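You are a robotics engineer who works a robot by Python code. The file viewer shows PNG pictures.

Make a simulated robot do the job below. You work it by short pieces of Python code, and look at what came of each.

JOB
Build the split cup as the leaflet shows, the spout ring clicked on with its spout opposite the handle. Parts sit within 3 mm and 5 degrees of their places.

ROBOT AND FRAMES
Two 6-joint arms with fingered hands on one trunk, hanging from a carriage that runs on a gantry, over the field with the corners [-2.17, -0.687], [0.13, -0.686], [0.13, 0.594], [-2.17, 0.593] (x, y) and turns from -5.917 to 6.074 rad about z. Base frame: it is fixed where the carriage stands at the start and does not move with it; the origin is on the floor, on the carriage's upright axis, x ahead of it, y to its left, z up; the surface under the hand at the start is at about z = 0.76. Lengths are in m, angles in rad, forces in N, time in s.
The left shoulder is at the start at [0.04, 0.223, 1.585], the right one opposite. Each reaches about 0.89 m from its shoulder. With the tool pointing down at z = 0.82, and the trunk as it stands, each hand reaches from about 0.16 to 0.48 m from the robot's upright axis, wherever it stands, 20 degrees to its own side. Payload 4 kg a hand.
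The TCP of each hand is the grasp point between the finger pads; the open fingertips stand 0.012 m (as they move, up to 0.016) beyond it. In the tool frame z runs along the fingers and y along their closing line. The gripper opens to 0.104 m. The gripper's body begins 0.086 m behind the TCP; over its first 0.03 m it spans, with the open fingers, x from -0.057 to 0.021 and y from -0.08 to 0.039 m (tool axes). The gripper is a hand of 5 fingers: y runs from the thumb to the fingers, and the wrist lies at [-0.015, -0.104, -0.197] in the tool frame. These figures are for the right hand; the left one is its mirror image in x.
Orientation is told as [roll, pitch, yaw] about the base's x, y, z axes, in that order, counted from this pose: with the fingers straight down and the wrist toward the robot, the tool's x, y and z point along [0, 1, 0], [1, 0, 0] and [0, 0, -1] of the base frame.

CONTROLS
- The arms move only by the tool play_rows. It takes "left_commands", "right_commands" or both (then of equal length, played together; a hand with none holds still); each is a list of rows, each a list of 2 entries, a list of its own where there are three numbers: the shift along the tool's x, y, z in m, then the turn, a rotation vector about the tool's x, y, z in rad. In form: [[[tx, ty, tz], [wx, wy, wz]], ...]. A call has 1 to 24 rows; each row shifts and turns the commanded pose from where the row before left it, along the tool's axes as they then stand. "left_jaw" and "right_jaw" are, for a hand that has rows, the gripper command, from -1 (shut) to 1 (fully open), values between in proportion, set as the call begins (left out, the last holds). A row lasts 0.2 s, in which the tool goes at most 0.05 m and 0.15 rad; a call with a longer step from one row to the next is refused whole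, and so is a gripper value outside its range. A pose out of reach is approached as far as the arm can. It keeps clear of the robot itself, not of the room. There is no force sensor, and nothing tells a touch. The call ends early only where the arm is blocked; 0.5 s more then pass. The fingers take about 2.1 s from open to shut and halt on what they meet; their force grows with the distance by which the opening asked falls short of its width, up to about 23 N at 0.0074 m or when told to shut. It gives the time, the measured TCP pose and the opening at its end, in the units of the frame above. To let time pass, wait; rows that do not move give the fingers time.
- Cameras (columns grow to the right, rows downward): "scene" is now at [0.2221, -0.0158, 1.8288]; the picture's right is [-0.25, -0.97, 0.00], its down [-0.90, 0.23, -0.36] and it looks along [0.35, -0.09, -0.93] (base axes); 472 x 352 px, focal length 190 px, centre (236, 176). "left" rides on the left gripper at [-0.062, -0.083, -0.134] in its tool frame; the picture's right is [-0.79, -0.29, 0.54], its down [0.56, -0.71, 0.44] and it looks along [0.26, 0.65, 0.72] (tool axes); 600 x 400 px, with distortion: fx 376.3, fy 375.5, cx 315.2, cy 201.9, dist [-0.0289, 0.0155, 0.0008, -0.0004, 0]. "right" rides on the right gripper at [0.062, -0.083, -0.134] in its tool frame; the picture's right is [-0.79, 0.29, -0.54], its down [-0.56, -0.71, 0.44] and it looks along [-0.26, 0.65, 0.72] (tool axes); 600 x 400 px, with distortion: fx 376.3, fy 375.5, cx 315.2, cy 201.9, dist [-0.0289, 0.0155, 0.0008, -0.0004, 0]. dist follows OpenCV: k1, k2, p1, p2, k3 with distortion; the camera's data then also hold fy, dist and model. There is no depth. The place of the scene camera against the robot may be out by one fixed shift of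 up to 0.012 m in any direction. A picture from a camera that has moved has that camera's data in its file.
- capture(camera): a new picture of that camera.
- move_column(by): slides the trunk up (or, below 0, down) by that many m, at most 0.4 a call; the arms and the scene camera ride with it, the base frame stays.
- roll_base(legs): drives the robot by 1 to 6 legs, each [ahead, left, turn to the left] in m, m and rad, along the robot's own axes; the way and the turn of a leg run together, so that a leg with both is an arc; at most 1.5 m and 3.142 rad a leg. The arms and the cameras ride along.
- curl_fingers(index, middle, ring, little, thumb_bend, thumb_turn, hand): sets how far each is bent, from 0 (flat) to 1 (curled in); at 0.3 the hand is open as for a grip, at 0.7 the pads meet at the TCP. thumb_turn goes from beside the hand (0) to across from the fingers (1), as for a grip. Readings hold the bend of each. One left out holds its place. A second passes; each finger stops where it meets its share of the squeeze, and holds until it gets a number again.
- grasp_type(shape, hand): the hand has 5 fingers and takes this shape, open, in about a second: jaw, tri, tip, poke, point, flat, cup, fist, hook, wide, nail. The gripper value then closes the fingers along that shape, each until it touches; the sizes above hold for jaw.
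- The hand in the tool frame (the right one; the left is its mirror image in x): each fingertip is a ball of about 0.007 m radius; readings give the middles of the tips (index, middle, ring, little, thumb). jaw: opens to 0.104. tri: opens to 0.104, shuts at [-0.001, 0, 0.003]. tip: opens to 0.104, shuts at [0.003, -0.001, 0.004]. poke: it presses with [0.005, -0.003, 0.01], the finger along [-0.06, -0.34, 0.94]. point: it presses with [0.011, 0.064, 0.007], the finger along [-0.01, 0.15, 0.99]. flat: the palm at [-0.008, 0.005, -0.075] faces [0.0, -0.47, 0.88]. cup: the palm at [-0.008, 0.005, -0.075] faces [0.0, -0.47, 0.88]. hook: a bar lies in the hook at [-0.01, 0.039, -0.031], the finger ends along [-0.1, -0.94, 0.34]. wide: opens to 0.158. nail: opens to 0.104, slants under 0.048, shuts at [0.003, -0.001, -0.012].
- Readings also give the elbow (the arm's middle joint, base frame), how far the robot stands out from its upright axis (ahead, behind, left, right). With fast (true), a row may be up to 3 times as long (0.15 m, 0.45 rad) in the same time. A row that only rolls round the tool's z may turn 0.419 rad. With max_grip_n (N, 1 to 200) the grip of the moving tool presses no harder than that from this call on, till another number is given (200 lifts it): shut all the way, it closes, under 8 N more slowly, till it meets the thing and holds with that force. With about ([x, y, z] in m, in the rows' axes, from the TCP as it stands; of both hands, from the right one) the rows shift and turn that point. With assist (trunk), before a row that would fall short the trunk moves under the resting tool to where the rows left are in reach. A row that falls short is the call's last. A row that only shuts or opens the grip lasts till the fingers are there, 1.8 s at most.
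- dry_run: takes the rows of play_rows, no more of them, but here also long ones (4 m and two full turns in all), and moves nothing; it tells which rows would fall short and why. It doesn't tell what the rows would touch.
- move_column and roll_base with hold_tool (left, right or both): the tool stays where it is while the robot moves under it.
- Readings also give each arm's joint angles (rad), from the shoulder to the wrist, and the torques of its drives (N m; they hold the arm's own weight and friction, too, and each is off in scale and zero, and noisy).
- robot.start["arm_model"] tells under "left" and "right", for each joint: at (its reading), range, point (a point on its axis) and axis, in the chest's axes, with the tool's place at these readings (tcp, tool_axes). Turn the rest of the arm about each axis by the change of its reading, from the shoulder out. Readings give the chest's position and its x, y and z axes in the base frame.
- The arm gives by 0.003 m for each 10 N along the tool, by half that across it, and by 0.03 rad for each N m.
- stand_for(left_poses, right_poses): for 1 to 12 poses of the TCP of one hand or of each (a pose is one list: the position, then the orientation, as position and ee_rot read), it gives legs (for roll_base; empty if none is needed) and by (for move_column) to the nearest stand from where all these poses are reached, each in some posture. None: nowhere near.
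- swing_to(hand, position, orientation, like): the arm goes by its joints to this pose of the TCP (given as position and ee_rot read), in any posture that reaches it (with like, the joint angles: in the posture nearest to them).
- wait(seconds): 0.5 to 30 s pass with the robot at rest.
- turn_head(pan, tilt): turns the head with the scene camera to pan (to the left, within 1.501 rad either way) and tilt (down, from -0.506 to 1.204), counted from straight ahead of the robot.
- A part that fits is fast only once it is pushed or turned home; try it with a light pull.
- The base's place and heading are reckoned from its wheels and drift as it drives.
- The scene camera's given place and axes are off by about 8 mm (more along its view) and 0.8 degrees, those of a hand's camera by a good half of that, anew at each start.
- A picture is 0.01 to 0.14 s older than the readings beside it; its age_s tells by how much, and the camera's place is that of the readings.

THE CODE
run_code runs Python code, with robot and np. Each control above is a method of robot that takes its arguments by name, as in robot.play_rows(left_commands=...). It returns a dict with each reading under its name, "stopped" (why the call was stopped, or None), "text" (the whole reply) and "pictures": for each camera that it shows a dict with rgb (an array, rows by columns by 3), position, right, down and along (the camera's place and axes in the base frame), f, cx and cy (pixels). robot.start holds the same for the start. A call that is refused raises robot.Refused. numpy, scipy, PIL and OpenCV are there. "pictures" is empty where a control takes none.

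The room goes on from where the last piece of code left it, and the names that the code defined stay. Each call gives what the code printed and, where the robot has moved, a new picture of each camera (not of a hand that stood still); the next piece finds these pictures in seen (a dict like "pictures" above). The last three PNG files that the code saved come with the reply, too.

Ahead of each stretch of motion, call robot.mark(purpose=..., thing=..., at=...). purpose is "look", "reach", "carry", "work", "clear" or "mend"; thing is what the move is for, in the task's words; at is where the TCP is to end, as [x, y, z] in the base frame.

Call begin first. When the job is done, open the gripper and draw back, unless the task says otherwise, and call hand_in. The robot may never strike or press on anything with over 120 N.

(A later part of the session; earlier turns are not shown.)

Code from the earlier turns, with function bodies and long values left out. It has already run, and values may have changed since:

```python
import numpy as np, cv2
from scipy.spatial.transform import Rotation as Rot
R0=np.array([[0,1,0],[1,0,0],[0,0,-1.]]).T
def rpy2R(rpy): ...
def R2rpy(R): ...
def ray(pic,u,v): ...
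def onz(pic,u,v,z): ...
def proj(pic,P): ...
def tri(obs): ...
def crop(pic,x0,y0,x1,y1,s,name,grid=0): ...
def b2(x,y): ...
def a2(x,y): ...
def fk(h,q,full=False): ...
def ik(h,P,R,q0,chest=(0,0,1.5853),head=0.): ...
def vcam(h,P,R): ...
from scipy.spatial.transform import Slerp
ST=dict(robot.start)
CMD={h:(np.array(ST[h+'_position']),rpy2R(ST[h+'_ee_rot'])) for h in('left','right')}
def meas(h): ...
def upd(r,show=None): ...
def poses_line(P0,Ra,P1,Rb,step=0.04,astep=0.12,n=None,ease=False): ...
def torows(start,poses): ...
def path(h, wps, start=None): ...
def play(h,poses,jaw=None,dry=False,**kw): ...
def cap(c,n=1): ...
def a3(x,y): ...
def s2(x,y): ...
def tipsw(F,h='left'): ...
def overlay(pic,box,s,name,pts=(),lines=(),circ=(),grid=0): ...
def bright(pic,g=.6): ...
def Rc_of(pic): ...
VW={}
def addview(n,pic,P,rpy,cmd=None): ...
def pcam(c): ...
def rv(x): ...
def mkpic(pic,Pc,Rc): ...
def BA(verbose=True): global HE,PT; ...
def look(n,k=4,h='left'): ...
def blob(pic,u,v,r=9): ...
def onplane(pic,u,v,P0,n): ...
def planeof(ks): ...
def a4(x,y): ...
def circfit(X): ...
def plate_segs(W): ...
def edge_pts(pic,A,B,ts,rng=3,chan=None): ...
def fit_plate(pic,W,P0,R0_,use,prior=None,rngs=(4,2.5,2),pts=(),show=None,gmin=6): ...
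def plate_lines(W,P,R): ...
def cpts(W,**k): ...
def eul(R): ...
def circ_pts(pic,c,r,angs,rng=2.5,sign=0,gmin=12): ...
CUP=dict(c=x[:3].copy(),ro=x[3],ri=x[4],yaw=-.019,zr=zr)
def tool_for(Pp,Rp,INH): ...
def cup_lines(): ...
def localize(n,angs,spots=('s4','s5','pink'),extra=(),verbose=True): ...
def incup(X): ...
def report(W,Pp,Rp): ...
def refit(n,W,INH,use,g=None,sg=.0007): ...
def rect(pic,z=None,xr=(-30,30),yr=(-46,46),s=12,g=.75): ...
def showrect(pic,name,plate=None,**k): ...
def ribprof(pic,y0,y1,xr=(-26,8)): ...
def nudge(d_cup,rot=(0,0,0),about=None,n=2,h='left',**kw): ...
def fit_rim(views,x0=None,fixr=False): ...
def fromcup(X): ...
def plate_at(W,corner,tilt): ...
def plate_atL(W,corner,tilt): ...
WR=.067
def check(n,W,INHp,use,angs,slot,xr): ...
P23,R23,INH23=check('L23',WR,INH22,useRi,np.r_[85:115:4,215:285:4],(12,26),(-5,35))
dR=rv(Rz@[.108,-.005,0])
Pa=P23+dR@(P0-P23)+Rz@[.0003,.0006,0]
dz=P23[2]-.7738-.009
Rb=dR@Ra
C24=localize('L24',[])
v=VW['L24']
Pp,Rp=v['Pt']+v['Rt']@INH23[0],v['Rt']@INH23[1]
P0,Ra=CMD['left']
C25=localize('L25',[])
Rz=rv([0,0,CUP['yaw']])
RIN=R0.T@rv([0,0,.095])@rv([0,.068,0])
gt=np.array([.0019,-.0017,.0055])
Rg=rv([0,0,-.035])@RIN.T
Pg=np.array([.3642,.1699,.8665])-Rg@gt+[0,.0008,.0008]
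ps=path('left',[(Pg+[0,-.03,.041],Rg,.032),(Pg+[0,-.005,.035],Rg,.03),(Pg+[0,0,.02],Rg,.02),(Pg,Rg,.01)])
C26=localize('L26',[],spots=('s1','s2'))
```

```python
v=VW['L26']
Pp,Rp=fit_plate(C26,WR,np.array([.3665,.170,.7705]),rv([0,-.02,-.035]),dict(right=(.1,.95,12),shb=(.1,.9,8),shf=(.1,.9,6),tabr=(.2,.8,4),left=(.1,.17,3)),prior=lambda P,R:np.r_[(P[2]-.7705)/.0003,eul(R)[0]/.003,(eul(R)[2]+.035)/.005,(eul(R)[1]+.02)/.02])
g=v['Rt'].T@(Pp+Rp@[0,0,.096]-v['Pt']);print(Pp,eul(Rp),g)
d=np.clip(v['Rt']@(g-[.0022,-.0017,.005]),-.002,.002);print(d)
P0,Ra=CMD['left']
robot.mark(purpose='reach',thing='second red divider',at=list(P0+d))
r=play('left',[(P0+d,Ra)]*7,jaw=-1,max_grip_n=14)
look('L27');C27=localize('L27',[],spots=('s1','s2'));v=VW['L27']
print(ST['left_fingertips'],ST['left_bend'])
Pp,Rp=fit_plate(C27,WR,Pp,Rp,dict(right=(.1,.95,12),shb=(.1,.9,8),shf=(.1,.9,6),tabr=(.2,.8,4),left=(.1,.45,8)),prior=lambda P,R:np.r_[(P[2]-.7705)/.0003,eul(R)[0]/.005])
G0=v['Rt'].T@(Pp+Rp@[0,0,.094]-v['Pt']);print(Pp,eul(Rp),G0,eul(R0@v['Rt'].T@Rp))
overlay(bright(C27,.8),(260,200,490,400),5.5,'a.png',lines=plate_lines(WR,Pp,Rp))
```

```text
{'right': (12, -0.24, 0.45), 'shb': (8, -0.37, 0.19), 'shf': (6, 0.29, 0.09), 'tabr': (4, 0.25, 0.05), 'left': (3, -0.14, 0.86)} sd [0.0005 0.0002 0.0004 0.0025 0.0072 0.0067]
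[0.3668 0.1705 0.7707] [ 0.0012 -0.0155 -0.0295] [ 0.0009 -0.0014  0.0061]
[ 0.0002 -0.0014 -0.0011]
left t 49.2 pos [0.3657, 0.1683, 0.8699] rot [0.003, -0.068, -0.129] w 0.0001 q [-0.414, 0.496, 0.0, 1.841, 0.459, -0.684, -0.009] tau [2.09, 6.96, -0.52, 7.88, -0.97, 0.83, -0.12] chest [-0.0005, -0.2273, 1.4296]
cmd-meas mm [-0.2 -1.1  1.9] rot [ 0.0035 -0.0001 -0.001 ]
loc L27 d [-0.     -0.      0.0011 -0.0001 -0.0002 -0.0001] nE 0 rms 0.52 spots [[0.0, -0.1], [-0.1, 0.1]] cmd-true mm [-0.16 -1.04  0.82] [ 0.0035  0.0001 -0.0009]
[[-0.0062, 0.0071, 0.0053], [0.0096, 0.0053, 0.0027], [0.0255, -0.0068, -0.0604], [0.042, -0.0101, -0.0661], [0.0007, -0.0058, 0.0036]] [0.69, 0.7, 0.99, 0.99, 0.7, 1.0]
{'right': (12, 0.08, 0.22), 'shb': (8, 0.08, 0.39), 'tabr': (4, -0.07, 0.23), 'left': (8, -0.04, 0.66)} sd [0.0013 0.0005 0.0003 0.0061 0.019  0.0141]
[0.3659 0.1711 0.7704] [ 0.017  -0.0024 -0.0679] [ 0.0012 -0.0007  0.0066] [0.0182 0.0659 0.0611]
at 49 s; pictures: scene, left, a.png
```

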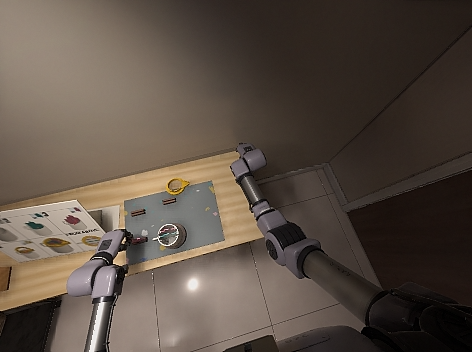

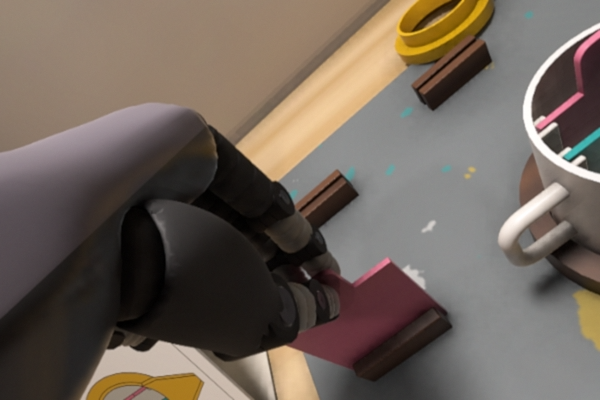

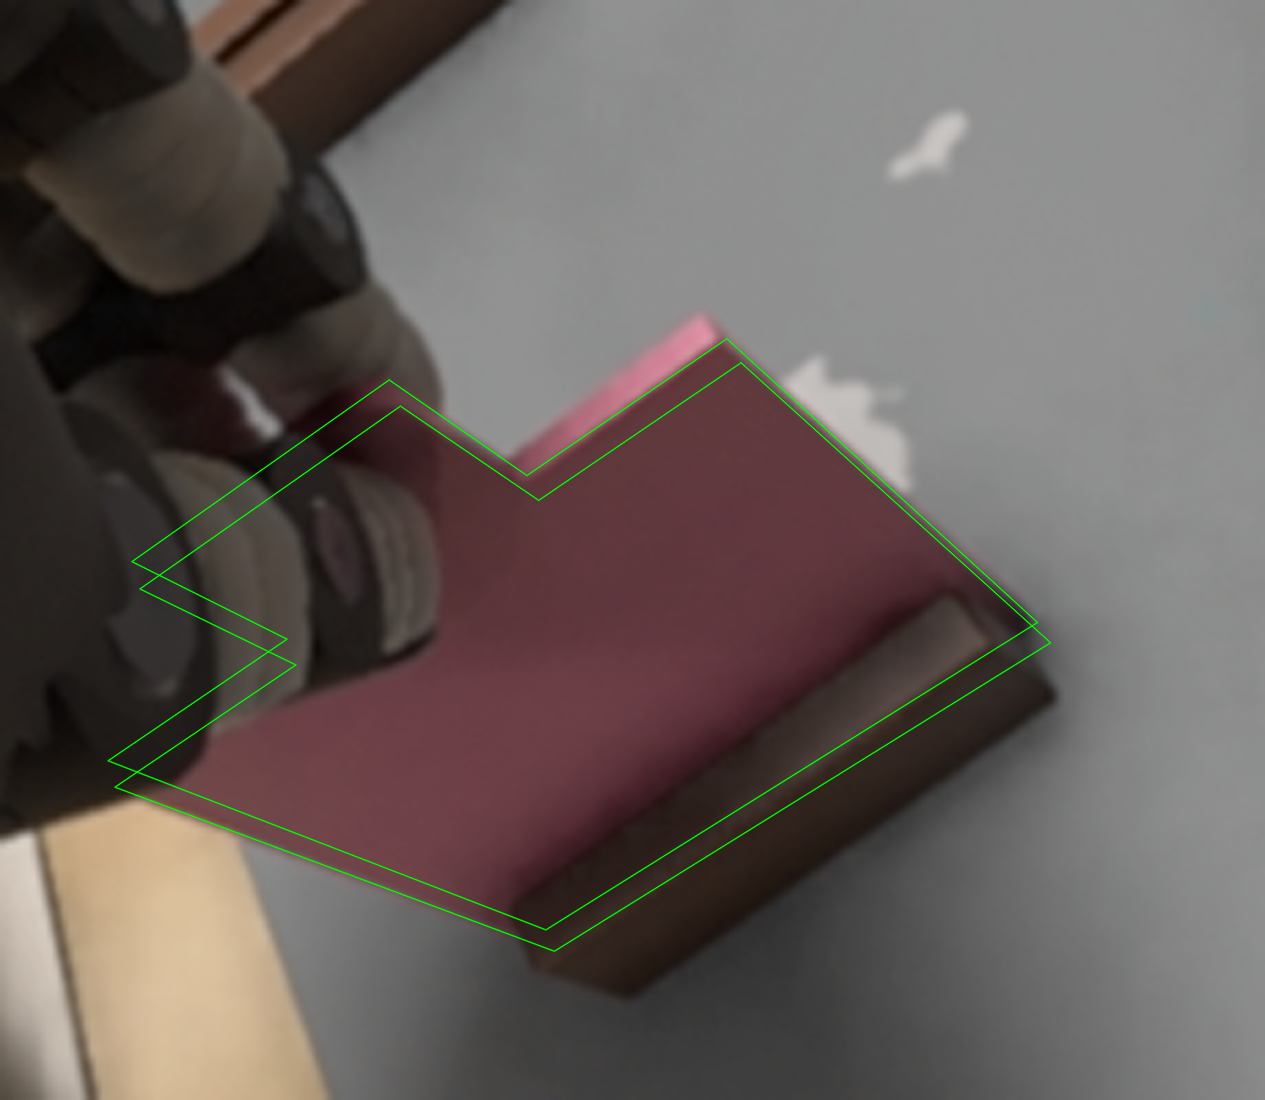

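```python
Pp,Rp=fit_plate(C27,WR,np.array([.3668,.1705,.7705]),rv([0,0,-.03]),dict(right=(.1,.95,12),shb=(.1,.9,8),shf=(.1,.9,6),tabr=(.2,.8,4),left=(.1,.5,8)),prior=lambda P,R:np.r_[(P[2]-.7705)/.0003,eul(R)[0]/.005],pts=cpts(WR,TR=(390.5,260.8),IR=(354.5,287.5),BR=(447.5,312)),rngs=(2.5,2))
G0=v['Rt'].T@(Pp+Rp@[0,0,.094]-v['Pt']);Rin=v['Rt'].T@Rp;print(Pp,eul(Rp),G0,eul(R0@Rin))
INH=(G0-Rin@[0,0,.094],Rin)
P,R=tool_for(*plate_atL(WR,[-19.1,31.3,13],-.09),INH)
print(P,R2rpy(R),ik('left',P,R,ST['left_joint angles'],ST['chest position']))
P0,Ra=CMD['left']
Rm=Slerp([0,1],Rot.from_matrix([Ra,R]))(.25).as_matrix()
ps=path('left',[(P0+[0,0,.024],Ra,.008),(P0+[0,-.002,.05],Ra,.026),(P0+[-.012,-.02,.092],Rm,.049),(P+[.001,.075,.013],R,.04),(P+[0,.014,.011],R,.031),(P,R,.009)])
r=play('left',ps,dry=True)
assert 'every row' in r['text']
robot.mark(purpose='carry',thing='second red divider',at=list(P))
r=play('left',ps)
look('L28');C28=localize('L28',np.r_[140:160:4,205:250:4]);v=VW['L28']
overlay(bright(C28,.8),(290,230,510,400),6,'a.png',lines=plate_lines(WR,v['Pt']+v['Rt']@INH[0],v['Rt']@INH[1])+cup_lines(),grid=10)
```

```text
{'right': (12, -0.05, 0.36), 'shb': (8, -0.23, 0.06), 'shf': (6, 0.33, 0.11), 'tabr': (3, 0.25, 0.12), 'left': (8, 0.0, 0.14)} sd [0.0009 0.0004 0.0003 0.0049 0.0135 0.0106]
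[0.3688 0.1719 0.7706] [ 0.0177 -0.0188 -0.0214] [0.0022 0.0007 0.0065] [0.0221 0.0493 0.1076]
[0.3286 0.0249 0.9719] [-0.1063 -0.0608 -0.1076] (array([-0.4883,  0.1012,  0.    ,  2.3338,  0.2113, -1.1382, -0.0126]), np.float64(5.8315185740288e-09))
every row is in reach
left fingertips at the last pose, as now bent (base frame): [[0.335, 0.019, 0.968], [0.336, 0.035, 0.968], [0.321, 0.059, 1.029], [0.32, 0.076, 1.032], [0.323, 0.026, 0.969]]
left t 52.1 pos [0.3286, 0.0252, 0.9743] rot [-0.113, -0.061, -0.108] w 0.0001 q [-0.487, 0.105, 0.0, 2.335, 0.222, -1.14, -0.014] tau [0.64, 0.9, -0.67, 9.07, -0.87, 0.75, -0.16] chest [-0.0005, -0.2272, 1.4296]
cmd-meas mm [ 0.  -0.3 -2.4] rot [ 0.0066 -0.0005  0.0008]
loc L28 d [-0.0008  0.0004 -0.0015  0.0004  0.      0.0004] nE 30 rms 0.64 spots [[-0.0, -0.0], [-0.0, 0.0], [-0.1, 0.1]] cmd-true mm [ 0.85 -0.74 -0.92] [ 0.0063 -0.0005  0.0004]
at 52 s; pictures: scene, left, a.png
```

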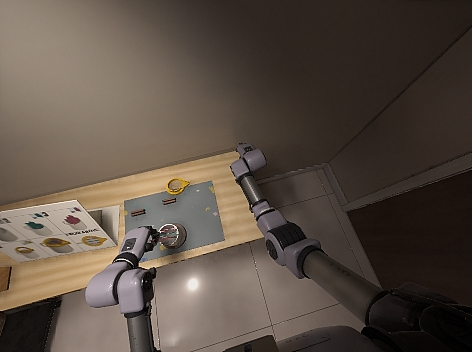

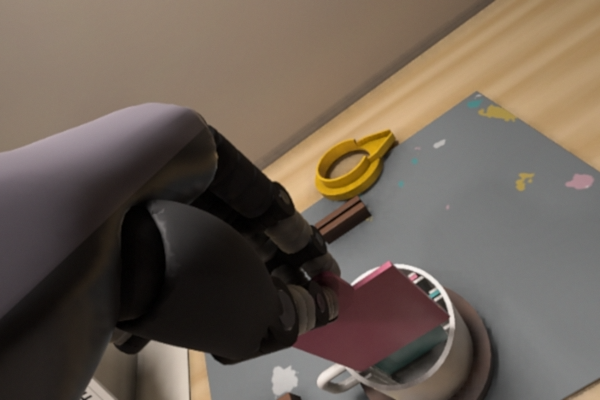

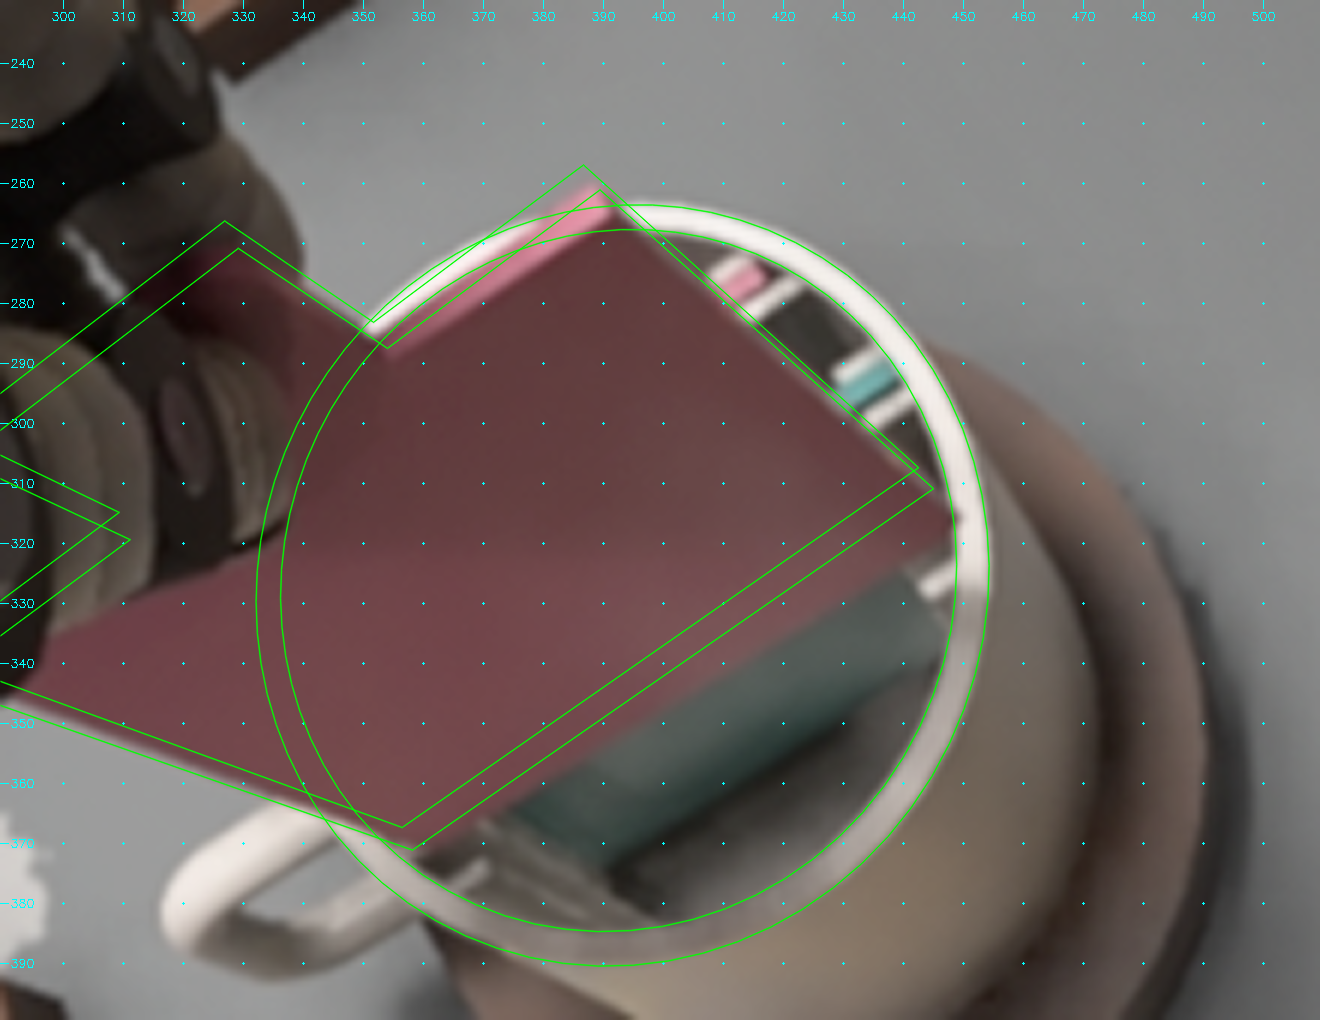

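```python
ANG=np.r_[110:320:5]
C28=localize('L28',ANG);v=VW['L28']
pri=lambda P,R:(v['Rt'].T@(P+R@[0,0,.094]-v['Pt'])-G0)/[.0007,.0007,.0003]
useN=dict(bot=(.04,.9,24),left=(.05,.6,12),right=(.05,.85,16),shb=(.1,.9,8),shf=(.1,.9,8),tabr=(.1,.3,2))
P28,R28=fit_plate(C28,WR,v['Pt']+v['Rt']@INH[0],v['Rt']@INH[1],useN,prior=pri,pts=cpts(WR,TR=(392,264.5),IR=(354,288.5),BR=(451,317),BL=(357.5,372.5)),rngs=(2.5,2,2))
report(WR,P28,R28);INH28=(v['Rt'].T@(P28-v['Pt']),v['Rt'].T@R28);print(INH28[0]+INH28[1]@[0,0,.094],eul(R0@INH28[1]))
print('L',ribprof(C28,28.5,30.5,xr=(-26,-12)),'R',ribprof(C28,-31,-29,xr=(-26,-12)),'Rm',ribprof(C28,-37,-35,xr=(-6,6)))
showrect(C28,'a.png',(WR,P28,R28),s=15,xr=(-35,5))
overlay(bright(C28,.8),(290,240,490,400),7,'b.png',lines=plate_lines(WR,P28,R28)+cup_lines())
```

```text
loc L28 d [-0.0009  0.0004 -0.0014  0.0004  0.0001  0.0004] nE 70 rms 0.5 spots [[-0.0, -0.0], [-0.0, 0.0], [-0.1, 0.1]] cmd-true mm [ 0.94 -0.77 -1.07] [ 0.0062 -0.0005  0.0004]
{'bot': (23, -0.01, 0.12), 'left': (11, 0.04, 0.24), 'right': (13, -0.17, 0.89), 'shb': (7, -0.23, 0.22), 'shf': (8, 0.21, 0.13), 'tabr': (2, 0.16, 0.13)} sd [0.0002 0.0001 0.0004 0.0025 0.0013 0.0026]
plate bottom in cup frame mm: L [-21.27  29.97  13.66] R [-25.53 -36.43  21.53] mid [-23.4   -3.23  17.59] tab [-20.24   7.62 110.91] eul [-0.1177  0.026  -0.0671]
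[0.0026 0.0004 0.0062] [-0.0026  0.0824  0.0442]
L [-21.78] R [-22.08] Rm [3.02, -3.1]
at 52 s; pictures: a.png, b.png
```

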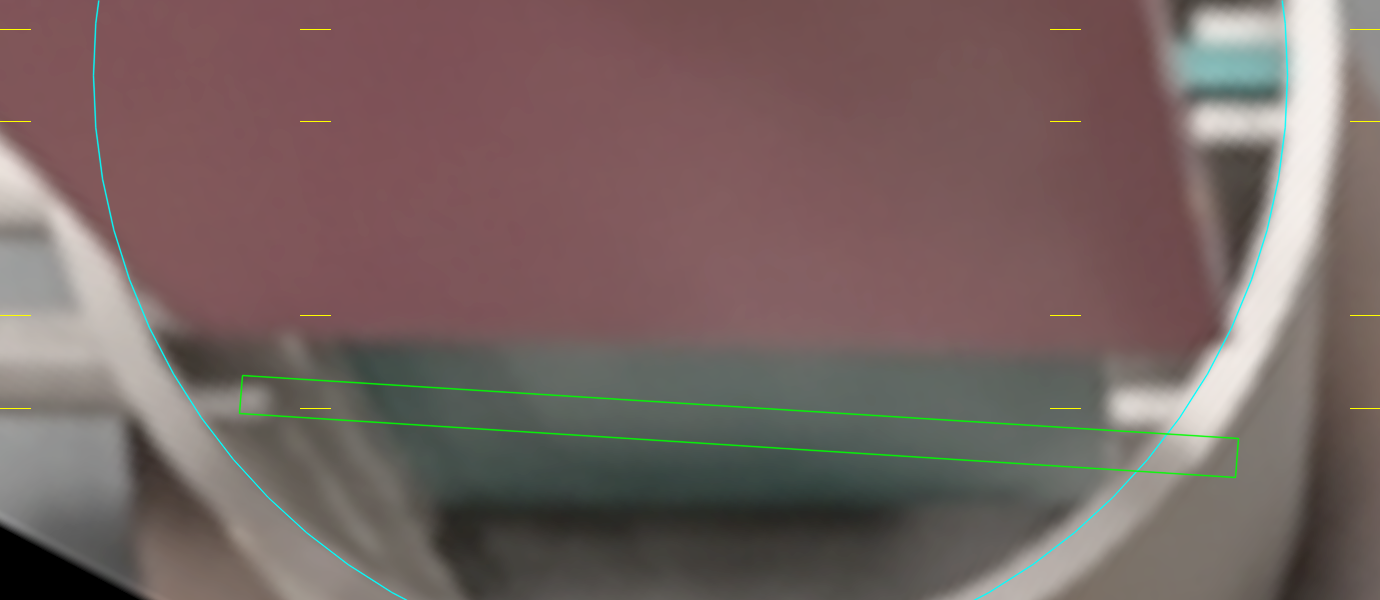

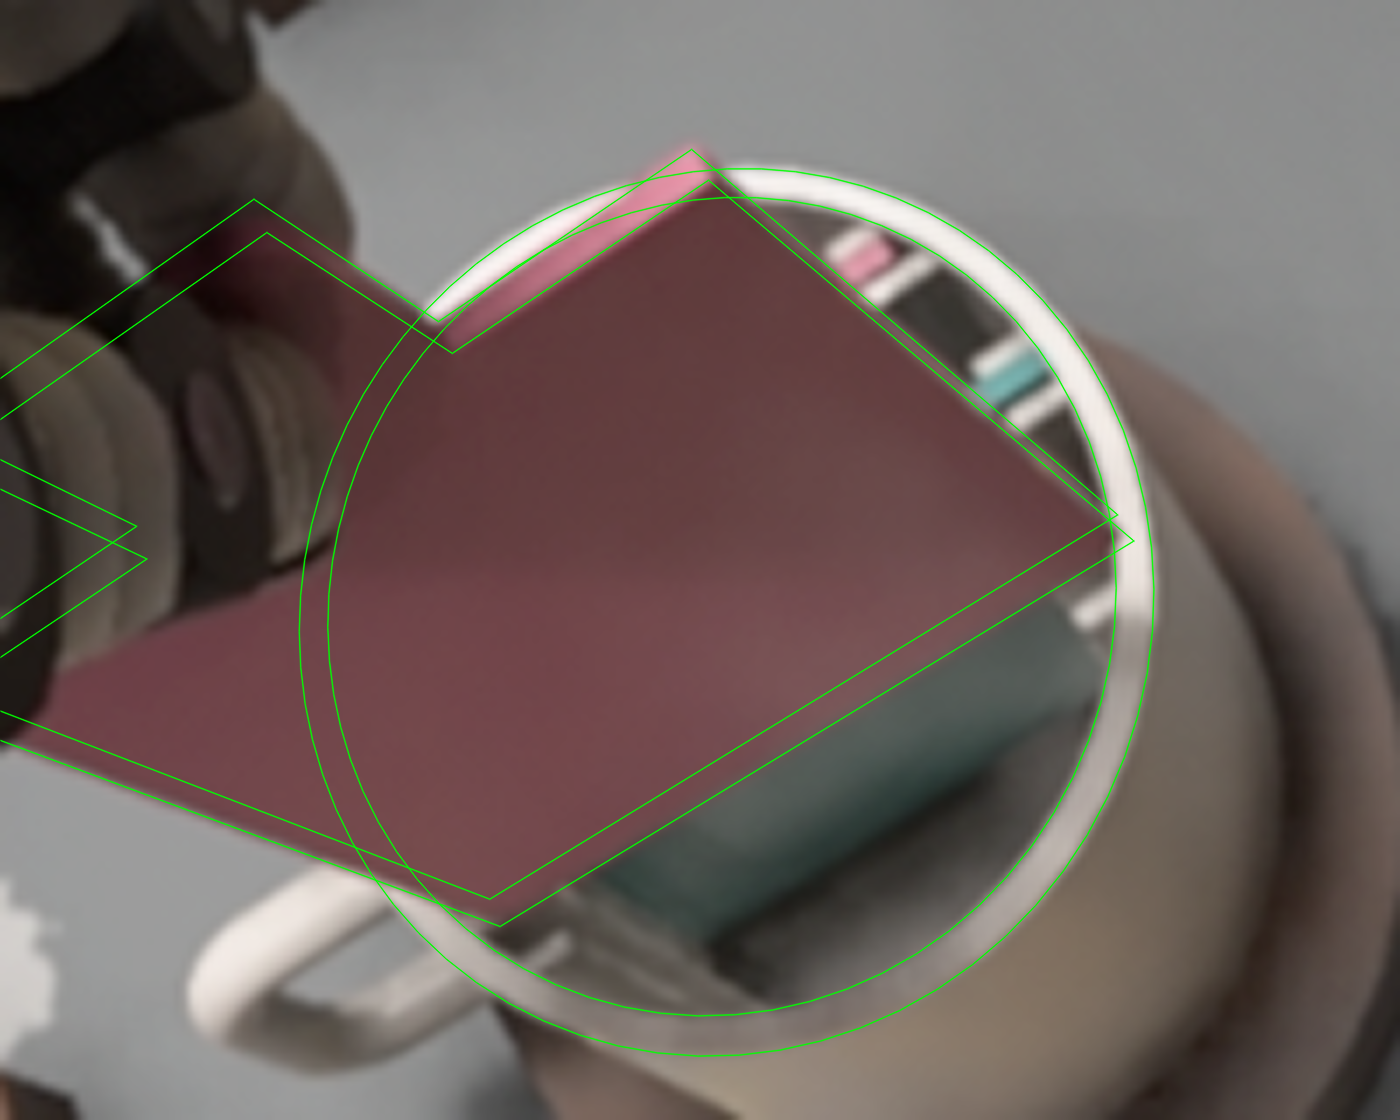

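```python
Pt_,Rt_=plate_atL(WR,[-19.05,31.0,3.5],-.105)
P,R=tool_for(Pt_,Rt_,INH28);P=P+[.0005,-.0004,0];R=rv([.002,0,0])@R
print(P-CMD['left'][0],R2rpy(R))
P0,Ra=CMD['left']
robot.mark(purpose='carry',thing='second red divider',at=list(P))
r=play('left',poses_line(P0,Ra,P+[0,0,.005],R,n=3)+poses_line(P+[0,0,.005],R,P,R,n=2))
P29,R29,INH29=check('L29',WR,INH28,useN,ANG,(-26,-12),(-35,5))
```

```text
[ 0.0007  0.0001 -0.0094] [-0.097  -0.0864 -0.0418]
left t 53.3 pos [0.3281, 0.0266, 0.9642] rot [-0.1, -0.081, -0.043] w 0.0001 q [-0.508, 0.049, 0.0, 2.306, 0.148, -1.07, -0.002] tau [0.6, 1.08, -0.5, 8.76, -0.77, 0.94, -0.07] chest [-0.0005, -0.2273, 1.4296]
cmd-meas mm [ 1.2 -1.6 -1.7] rot [ 0.0028 -0.0055  0.0014]
loc L29 d [-0.0007  0.0001 -0.0005 -0.0003 -0.0011 -0.0001] nE 63 rms 0.63 spots [[0.0, -0.2], [0.0, -0.2], [-0.1, -0.0]] cmd-true mm [ 1.97 -1.65 -1.28] [ 0.0031 -0.0044  0.0015]
{'bot': (24, 0.02, 0.34), 'left': (12, 0.03, 0.1), 'right': (16, -0.08, 0.76), 'shb': (4, -1.45, 0.73), 'shf': (8, 0.28, 0.21), 'tabr': (2, -0.02, 0.13)} sd [0.0001 0.0001 0.0003 0.0022 0.0013 0.0026]
plate bottom in cup frame mm: L [-20.9   32.08   4.58] R [-21.1  -34.53  11.8 ] mid [-21.    -1.22   8.19] tab [-20.46   8.91 101.64] eul [-0.108   0.0054 -0.0036]
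L [-21.93] R []
at 53 s; pictures: scene, left, a.png, b.png
```

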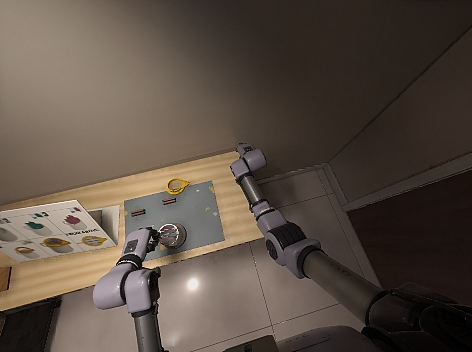

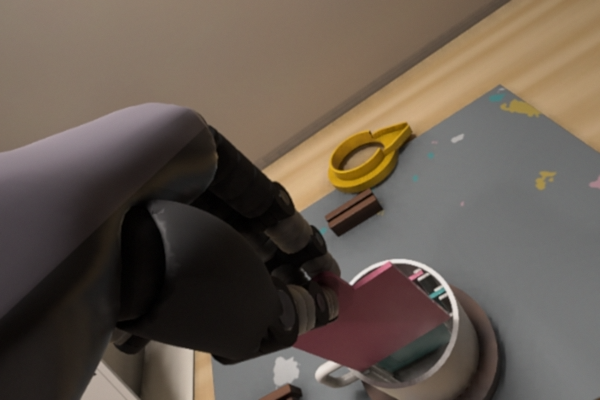

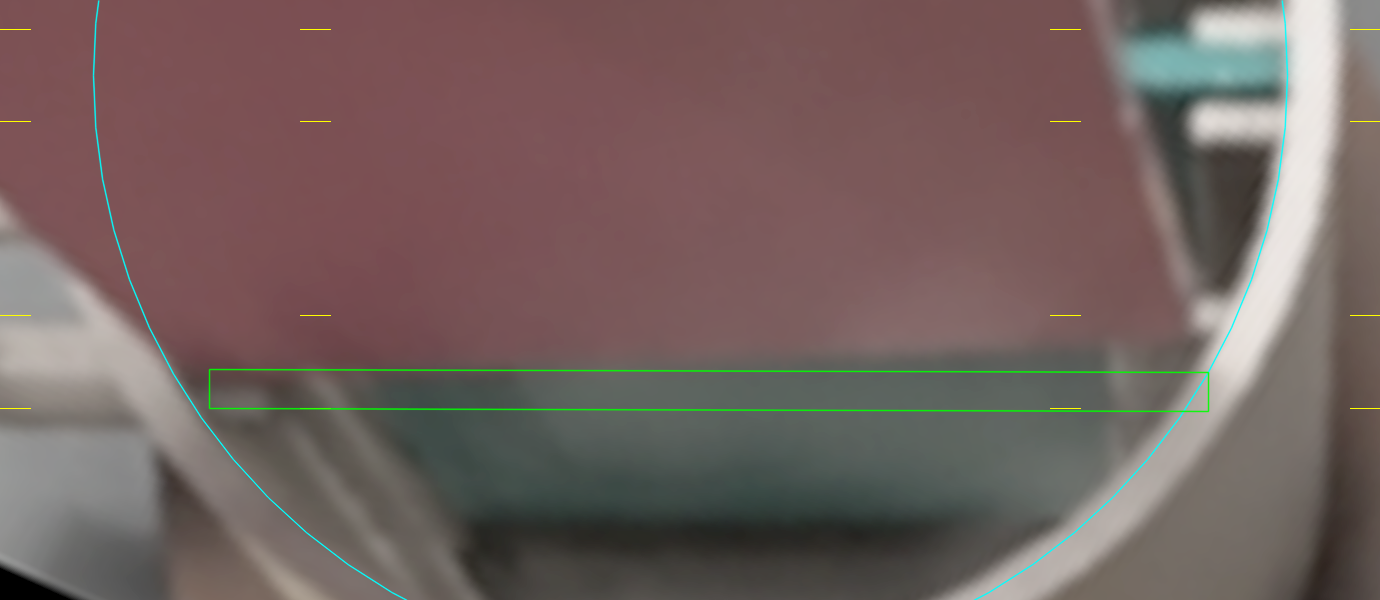

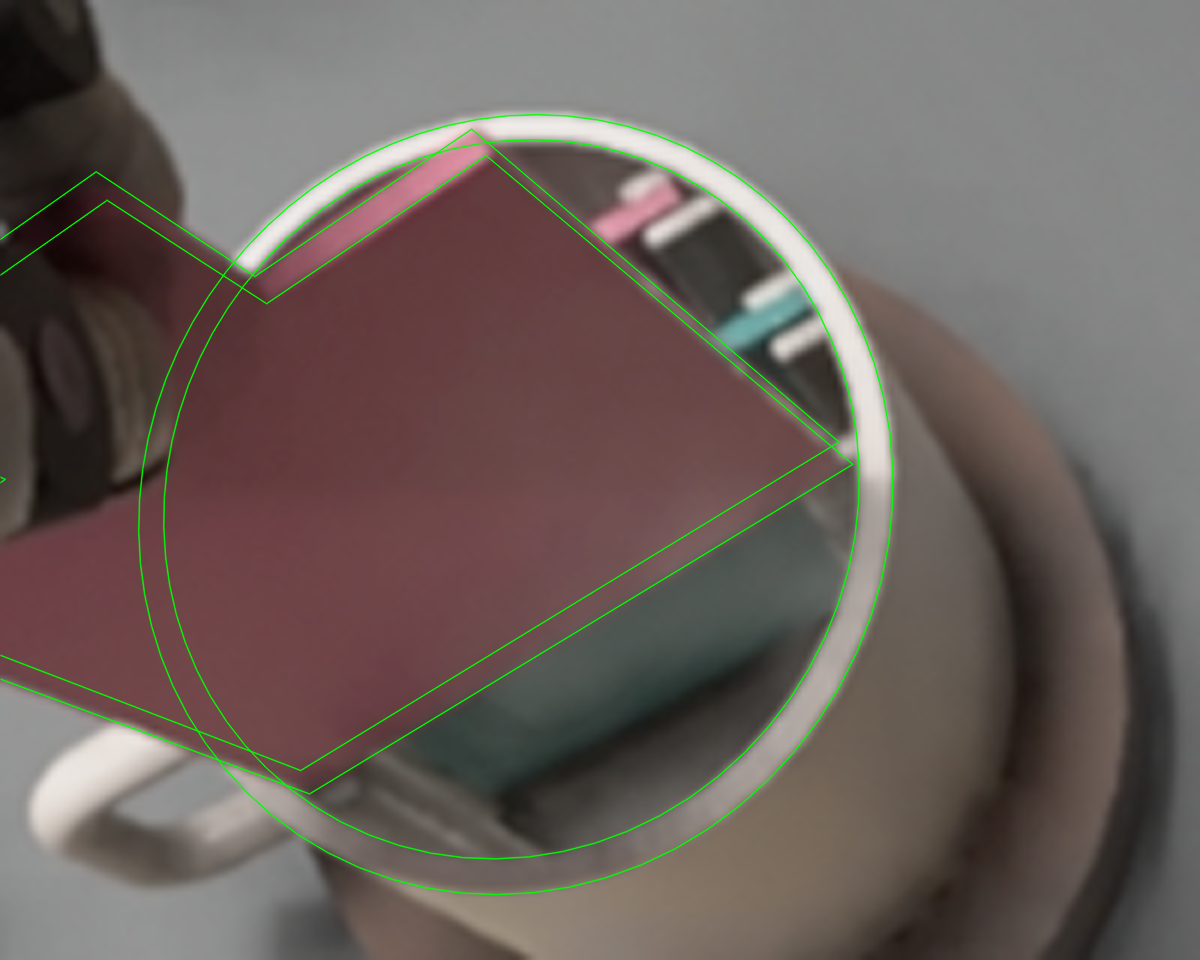

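```python
robot.mark(purpose='carry',thing='second red divider',at=list(CMD['left'][0]+[0.0015,0,-.003]))
P0,Ra=CMD['left']
r=play('left',[(P0+Rz@np.array(d)/1e3,Ra) for d in([1.3,0.1,-.5],[1.4,.2,-1.6],[1.4,.2,-2.6])])
useN2=dict(useN);useN2.pop('shb')
P30,R30,INH30=check('L30',WR,INH29,useN2,ANG,(-26,-12),(-35,5))
```

```text
left t 54.3 pos [0.3301, 0.0272, 0.9598] rot [-0.099, -0.083, -0.043] w 0.0001 q [-0.504, 0.052, 0.0, 2.293, 0.15, -1.059, -0.002] tau [0.16, 0.65, -0.64, 8.62, -0.77, 0.99, -0.13] chest [-0.0005, -0.2273, 1.4296]
cmd-meas mm [ 0.6 -2.   0.1] rot [ 0.0019 -0.0034  0.0013]
loc L30 d [-0.0012 -0.0001  0.0005 -0.0008 -0.0011 -0.0004] nE 66 rms 0.64 spots [[0.0, -0.2], [0.0, -0.2], [-0.1, -0.1]] cmd-true mm [ 1.78 -1.95 -0.43] [ 0.0027 -0.0023  0.0018]
{'bot': (23, 0.03, 0.37), 'left': (11, 0.02, 0.39), 'right': (16, -0.1, 0.65), 'shf': (8, 0.01, 0.12), 'tabr': (2, -0.06, 0.03)} sd [0.0001 0.0001 0.0003 0.0022 0.0013 0.0027]
plate bottom in cup frame mm: L [-19.08  31.65   0.94] R [-19.79 -34.89   8.69] mid [-19.43  -1.62   4.82] tab [-18.96   9.25  98.18] eul [-0.1159  0.0038 -0.0112]
L [-21.87] R []
at 54 s; pictures: scene, left, a.png, b.png
```

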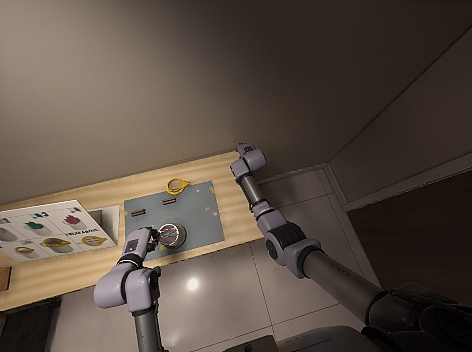

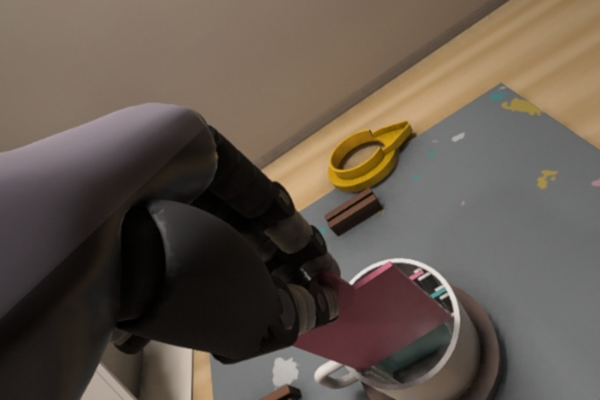

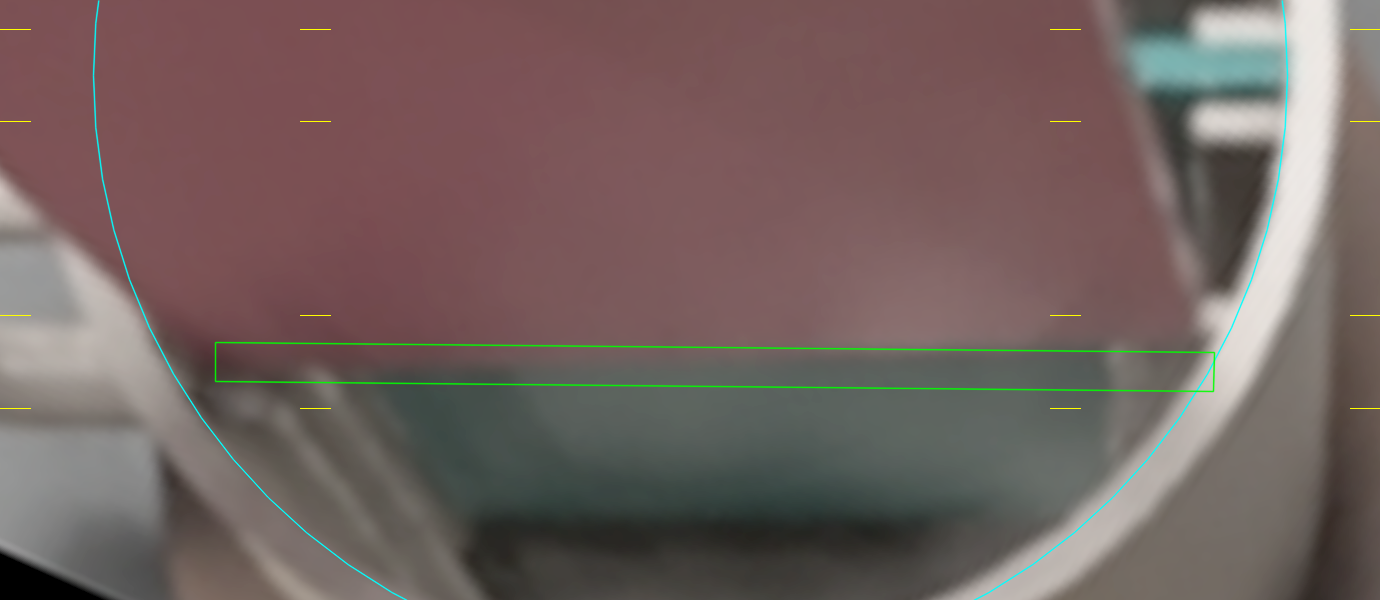

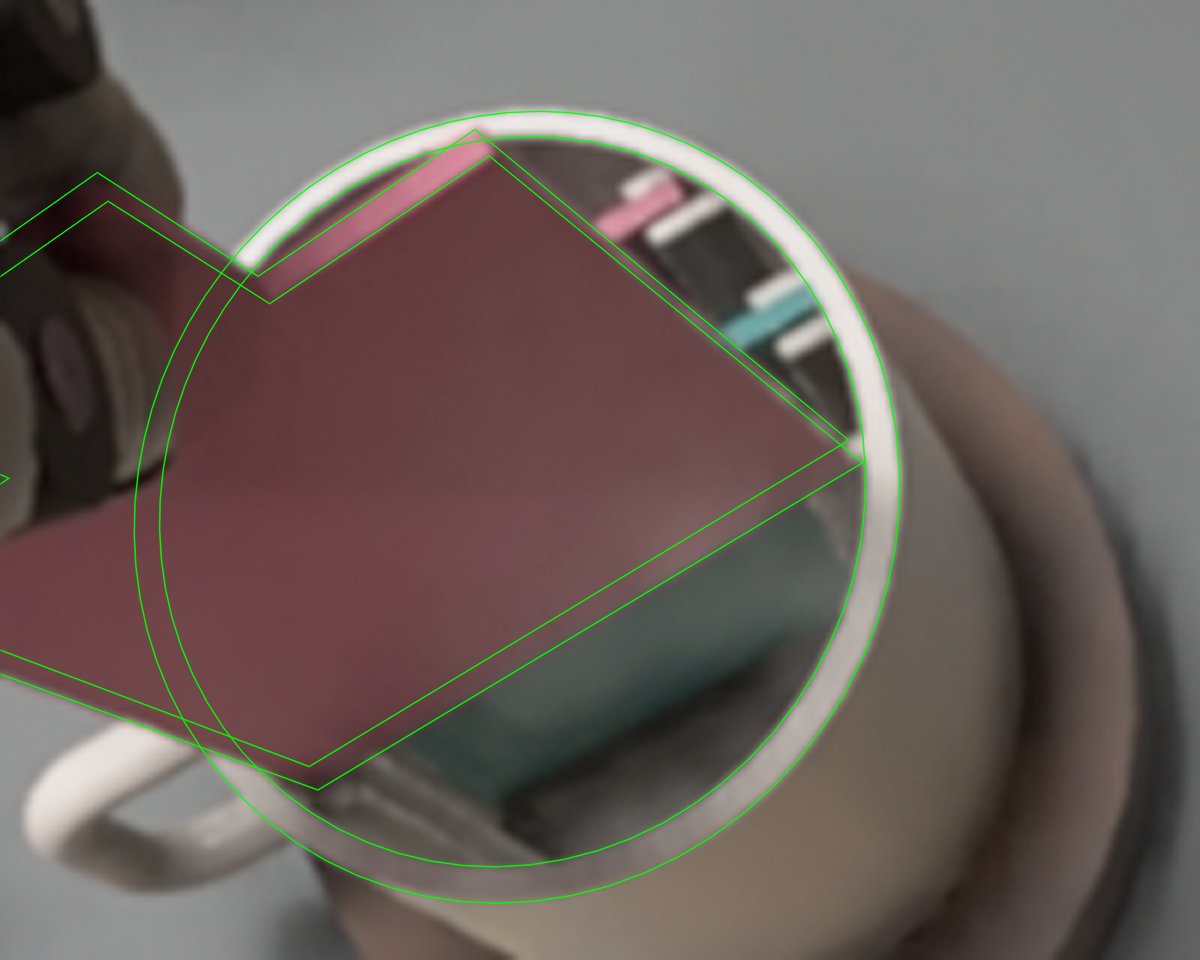

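```python
robot.mark(purpose='carry',thing='second red divider',at=list(CMD['left'][0]+[0,.001,-.0035]))
P0,Ra=CMD['left'];Lc=P30+R30@[0,WR/2,0]
dR=rv([0,0,.009]);Pq=Lc+dR@(P0-Lc)
r=play('left',[(P0+Rz@np.array([.1,.1,-1.4])/1e3,Ra),(P0+Rz@np.array([.15,.4,-2.6])/1e3,Ra),(Pq+Rz@np.array([.2,1.2,-3.4])/1e3,dR@Ra)])
useN3=dict(useN2,bot=(.14,.9,22),left=(.15,.6,10))
P31,R31,INH31=check('L31',WR,INH30,useN3,ANG,(-26,-12),(-35,5))
```

```text
left t 55.1 pos [0.33, 0.0275, 0.9563] rot [-0.101, -0.084, -0.034] w 0.0001 q [-0.504, 0.047, 0.0, 2.281, 0.143, -1.045, 0.003] tau [-0.49, 0.08, -0.69, 9.07, -0.95, 0.96, -0.13] chest [-0.0005, -0.2274, 1.4296]
cmd-meas mm [ 1.2 -1.1  0.2] rot [ 0.0039 -0.0025  0.0015]
loc L31 d [-0.0006  0.0001  0.0004 -0.0001  0.0001 -0.0003] nE 65 rms 0.4 spots [[0.0, -0.1], [0.0, -0.0], [0.0, -0.0]] cmd-true mm [ 1.81 -1.23 -0.22] [ 0.0041 -0.0026  0.0018]
{'bot': (22, -0.0, 0.11), 'left': (10, -0.0, 0.4), 'right': (14, -0.09, 0.67), 'shf': (8, 0.04, 0.15), 'tabr': (2, 0.09, 0.14)} sd [0.0001 0.0001 0.0003 0.0024 0.0013 0.0027]
plate bottom in cup frame mm: L [-19.23  31.08  -2.84] R [-19.66 -35.41   5.43] mid [-19.45  -2.16   1.29] tab [-18.56   9.42  94.57] eul [-0.1237  0.0086 -0.0075]
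L [-21.99] R []
at 55 s; pictures: scene, left, a.png, b.png
```

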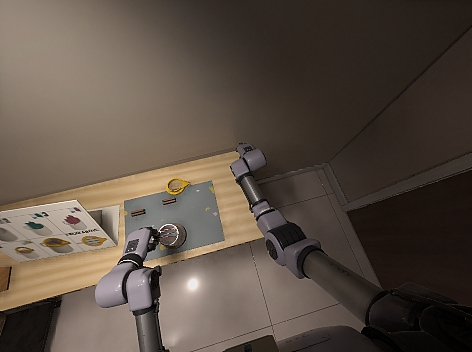

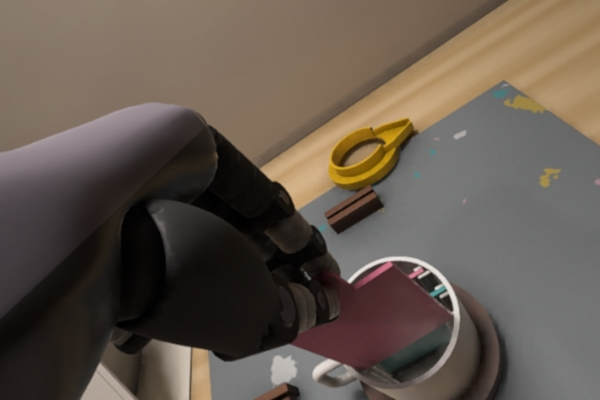

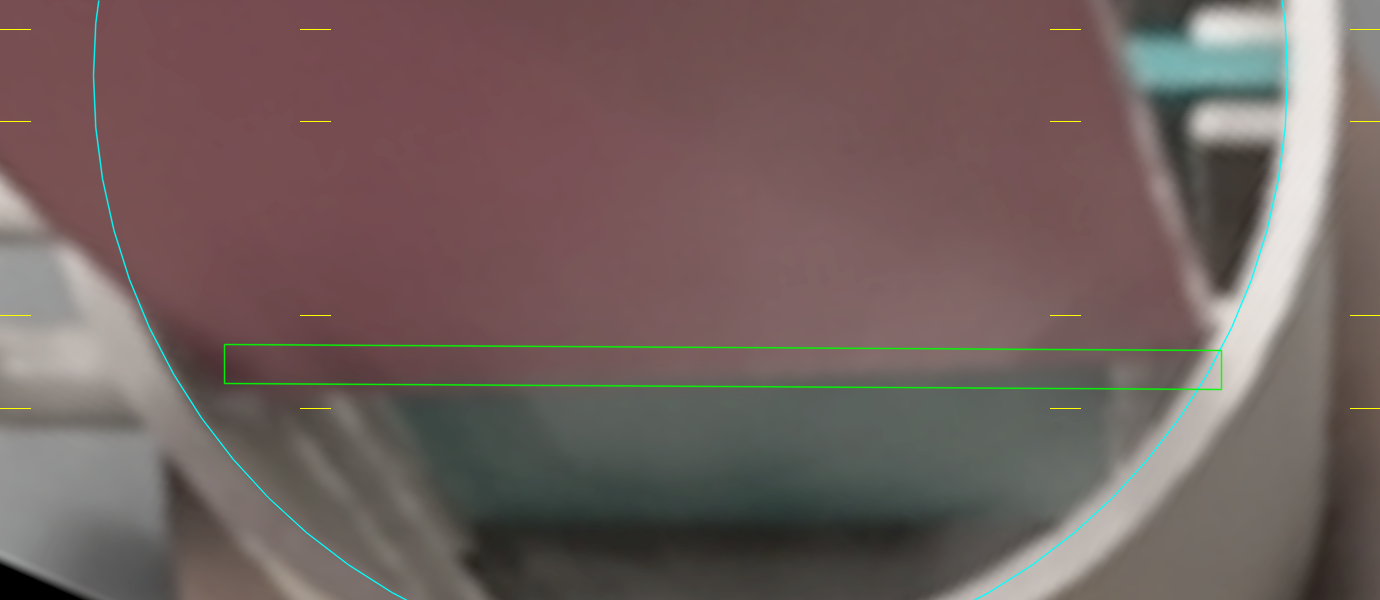

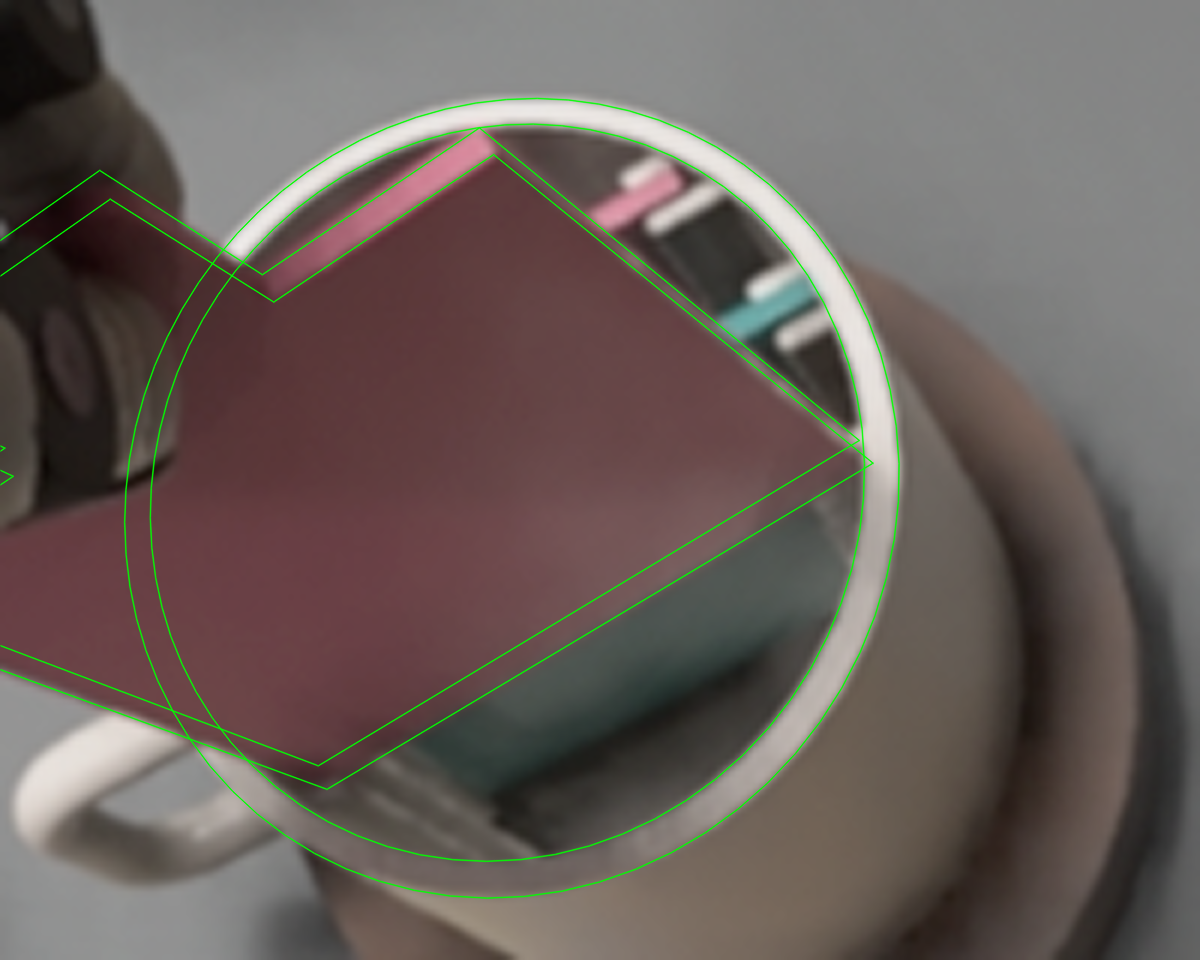

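```python
robot.mark(purpose='carry',thing='second red divider',at=list(CMD['left'][0]+[0.0005,.0027,-.001]))
P0,Ra=CMD['left']
r=play('left',[(P0+Rz@np.array(d)/1e3,Ra) for d in([.4,1.6,-.2],[.6,2.7,-.6],[.6,2.7,-1.2])])
P32,R32,INH32=check('L32',WR,INH31,useN3,ANG,(-26,-12),(-35,5))
print(eul(R0@INH32[1]),INH32[0]+INH32[1]@[0,0,.094],ST['left_fingertips'])
```

```text
left t 55.9 pos [0.3309, 0.0301, 0.955] rot [-0.101, -0.084, -0.034] w 0.0001 q [-0.501, 0.063, 0.0, 2.272, 0.148, -1.04, 0.014] tau [0.57, 0.38, -0.49, 9.04, -0.97, 0.88, -0.18] chest [-0.0005, -0.2273, 1.4296]
cmd-meas mm [ 0.9 -1.   0.3] rot [ 0.0039 -0.0025  0.0015]
loc L32 d [ 0.0004  0.0003  0.     -0.0001 -0.0004 -0.0005] nE 65 rms 0.52 spots [[0.0, -0.1], [0.1, -0.1], [0.0, -0.0]] cmd-true mm [ 0.49 -1.33  0.25] [ 0.004  -0.0021  0.002 ]
{'bot': (21, 0.01, 0.12), 'left': (10, 0.04, 0.11), 'right': (15, -0.01, 0.61), 'shf': (8, 0.02, 0.15), 'tabr': (2, 0.06, 0.09)} sd [0.0001 0.0001 0.0003 0.0022 0.0013 0.0027]
plate bottom in cup frame mm: L [-19.17  32.64  -4.74] R [-19.73 -33.74   4.39] mid [-19.45  -0.55  -0.18] tab [-16.66  12.23  92.91] eul [-0.1367  0.0283 -0.0123]
L [-22.0] R [-22.23]
[-0.0336  0.1104  0.0276] [0.0023 0.0004 0.0064] [[-0.0055, 0.007, 0.0044], [0.0099, 0.0071, 0.0041], [0.0271, -0.0035, -0.066], [0.0435, -0.0071, -0.0715], [-0.0004, -0.0057, 0.0033]]
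at 56 s; pictures: scene, a.png, b.png
```

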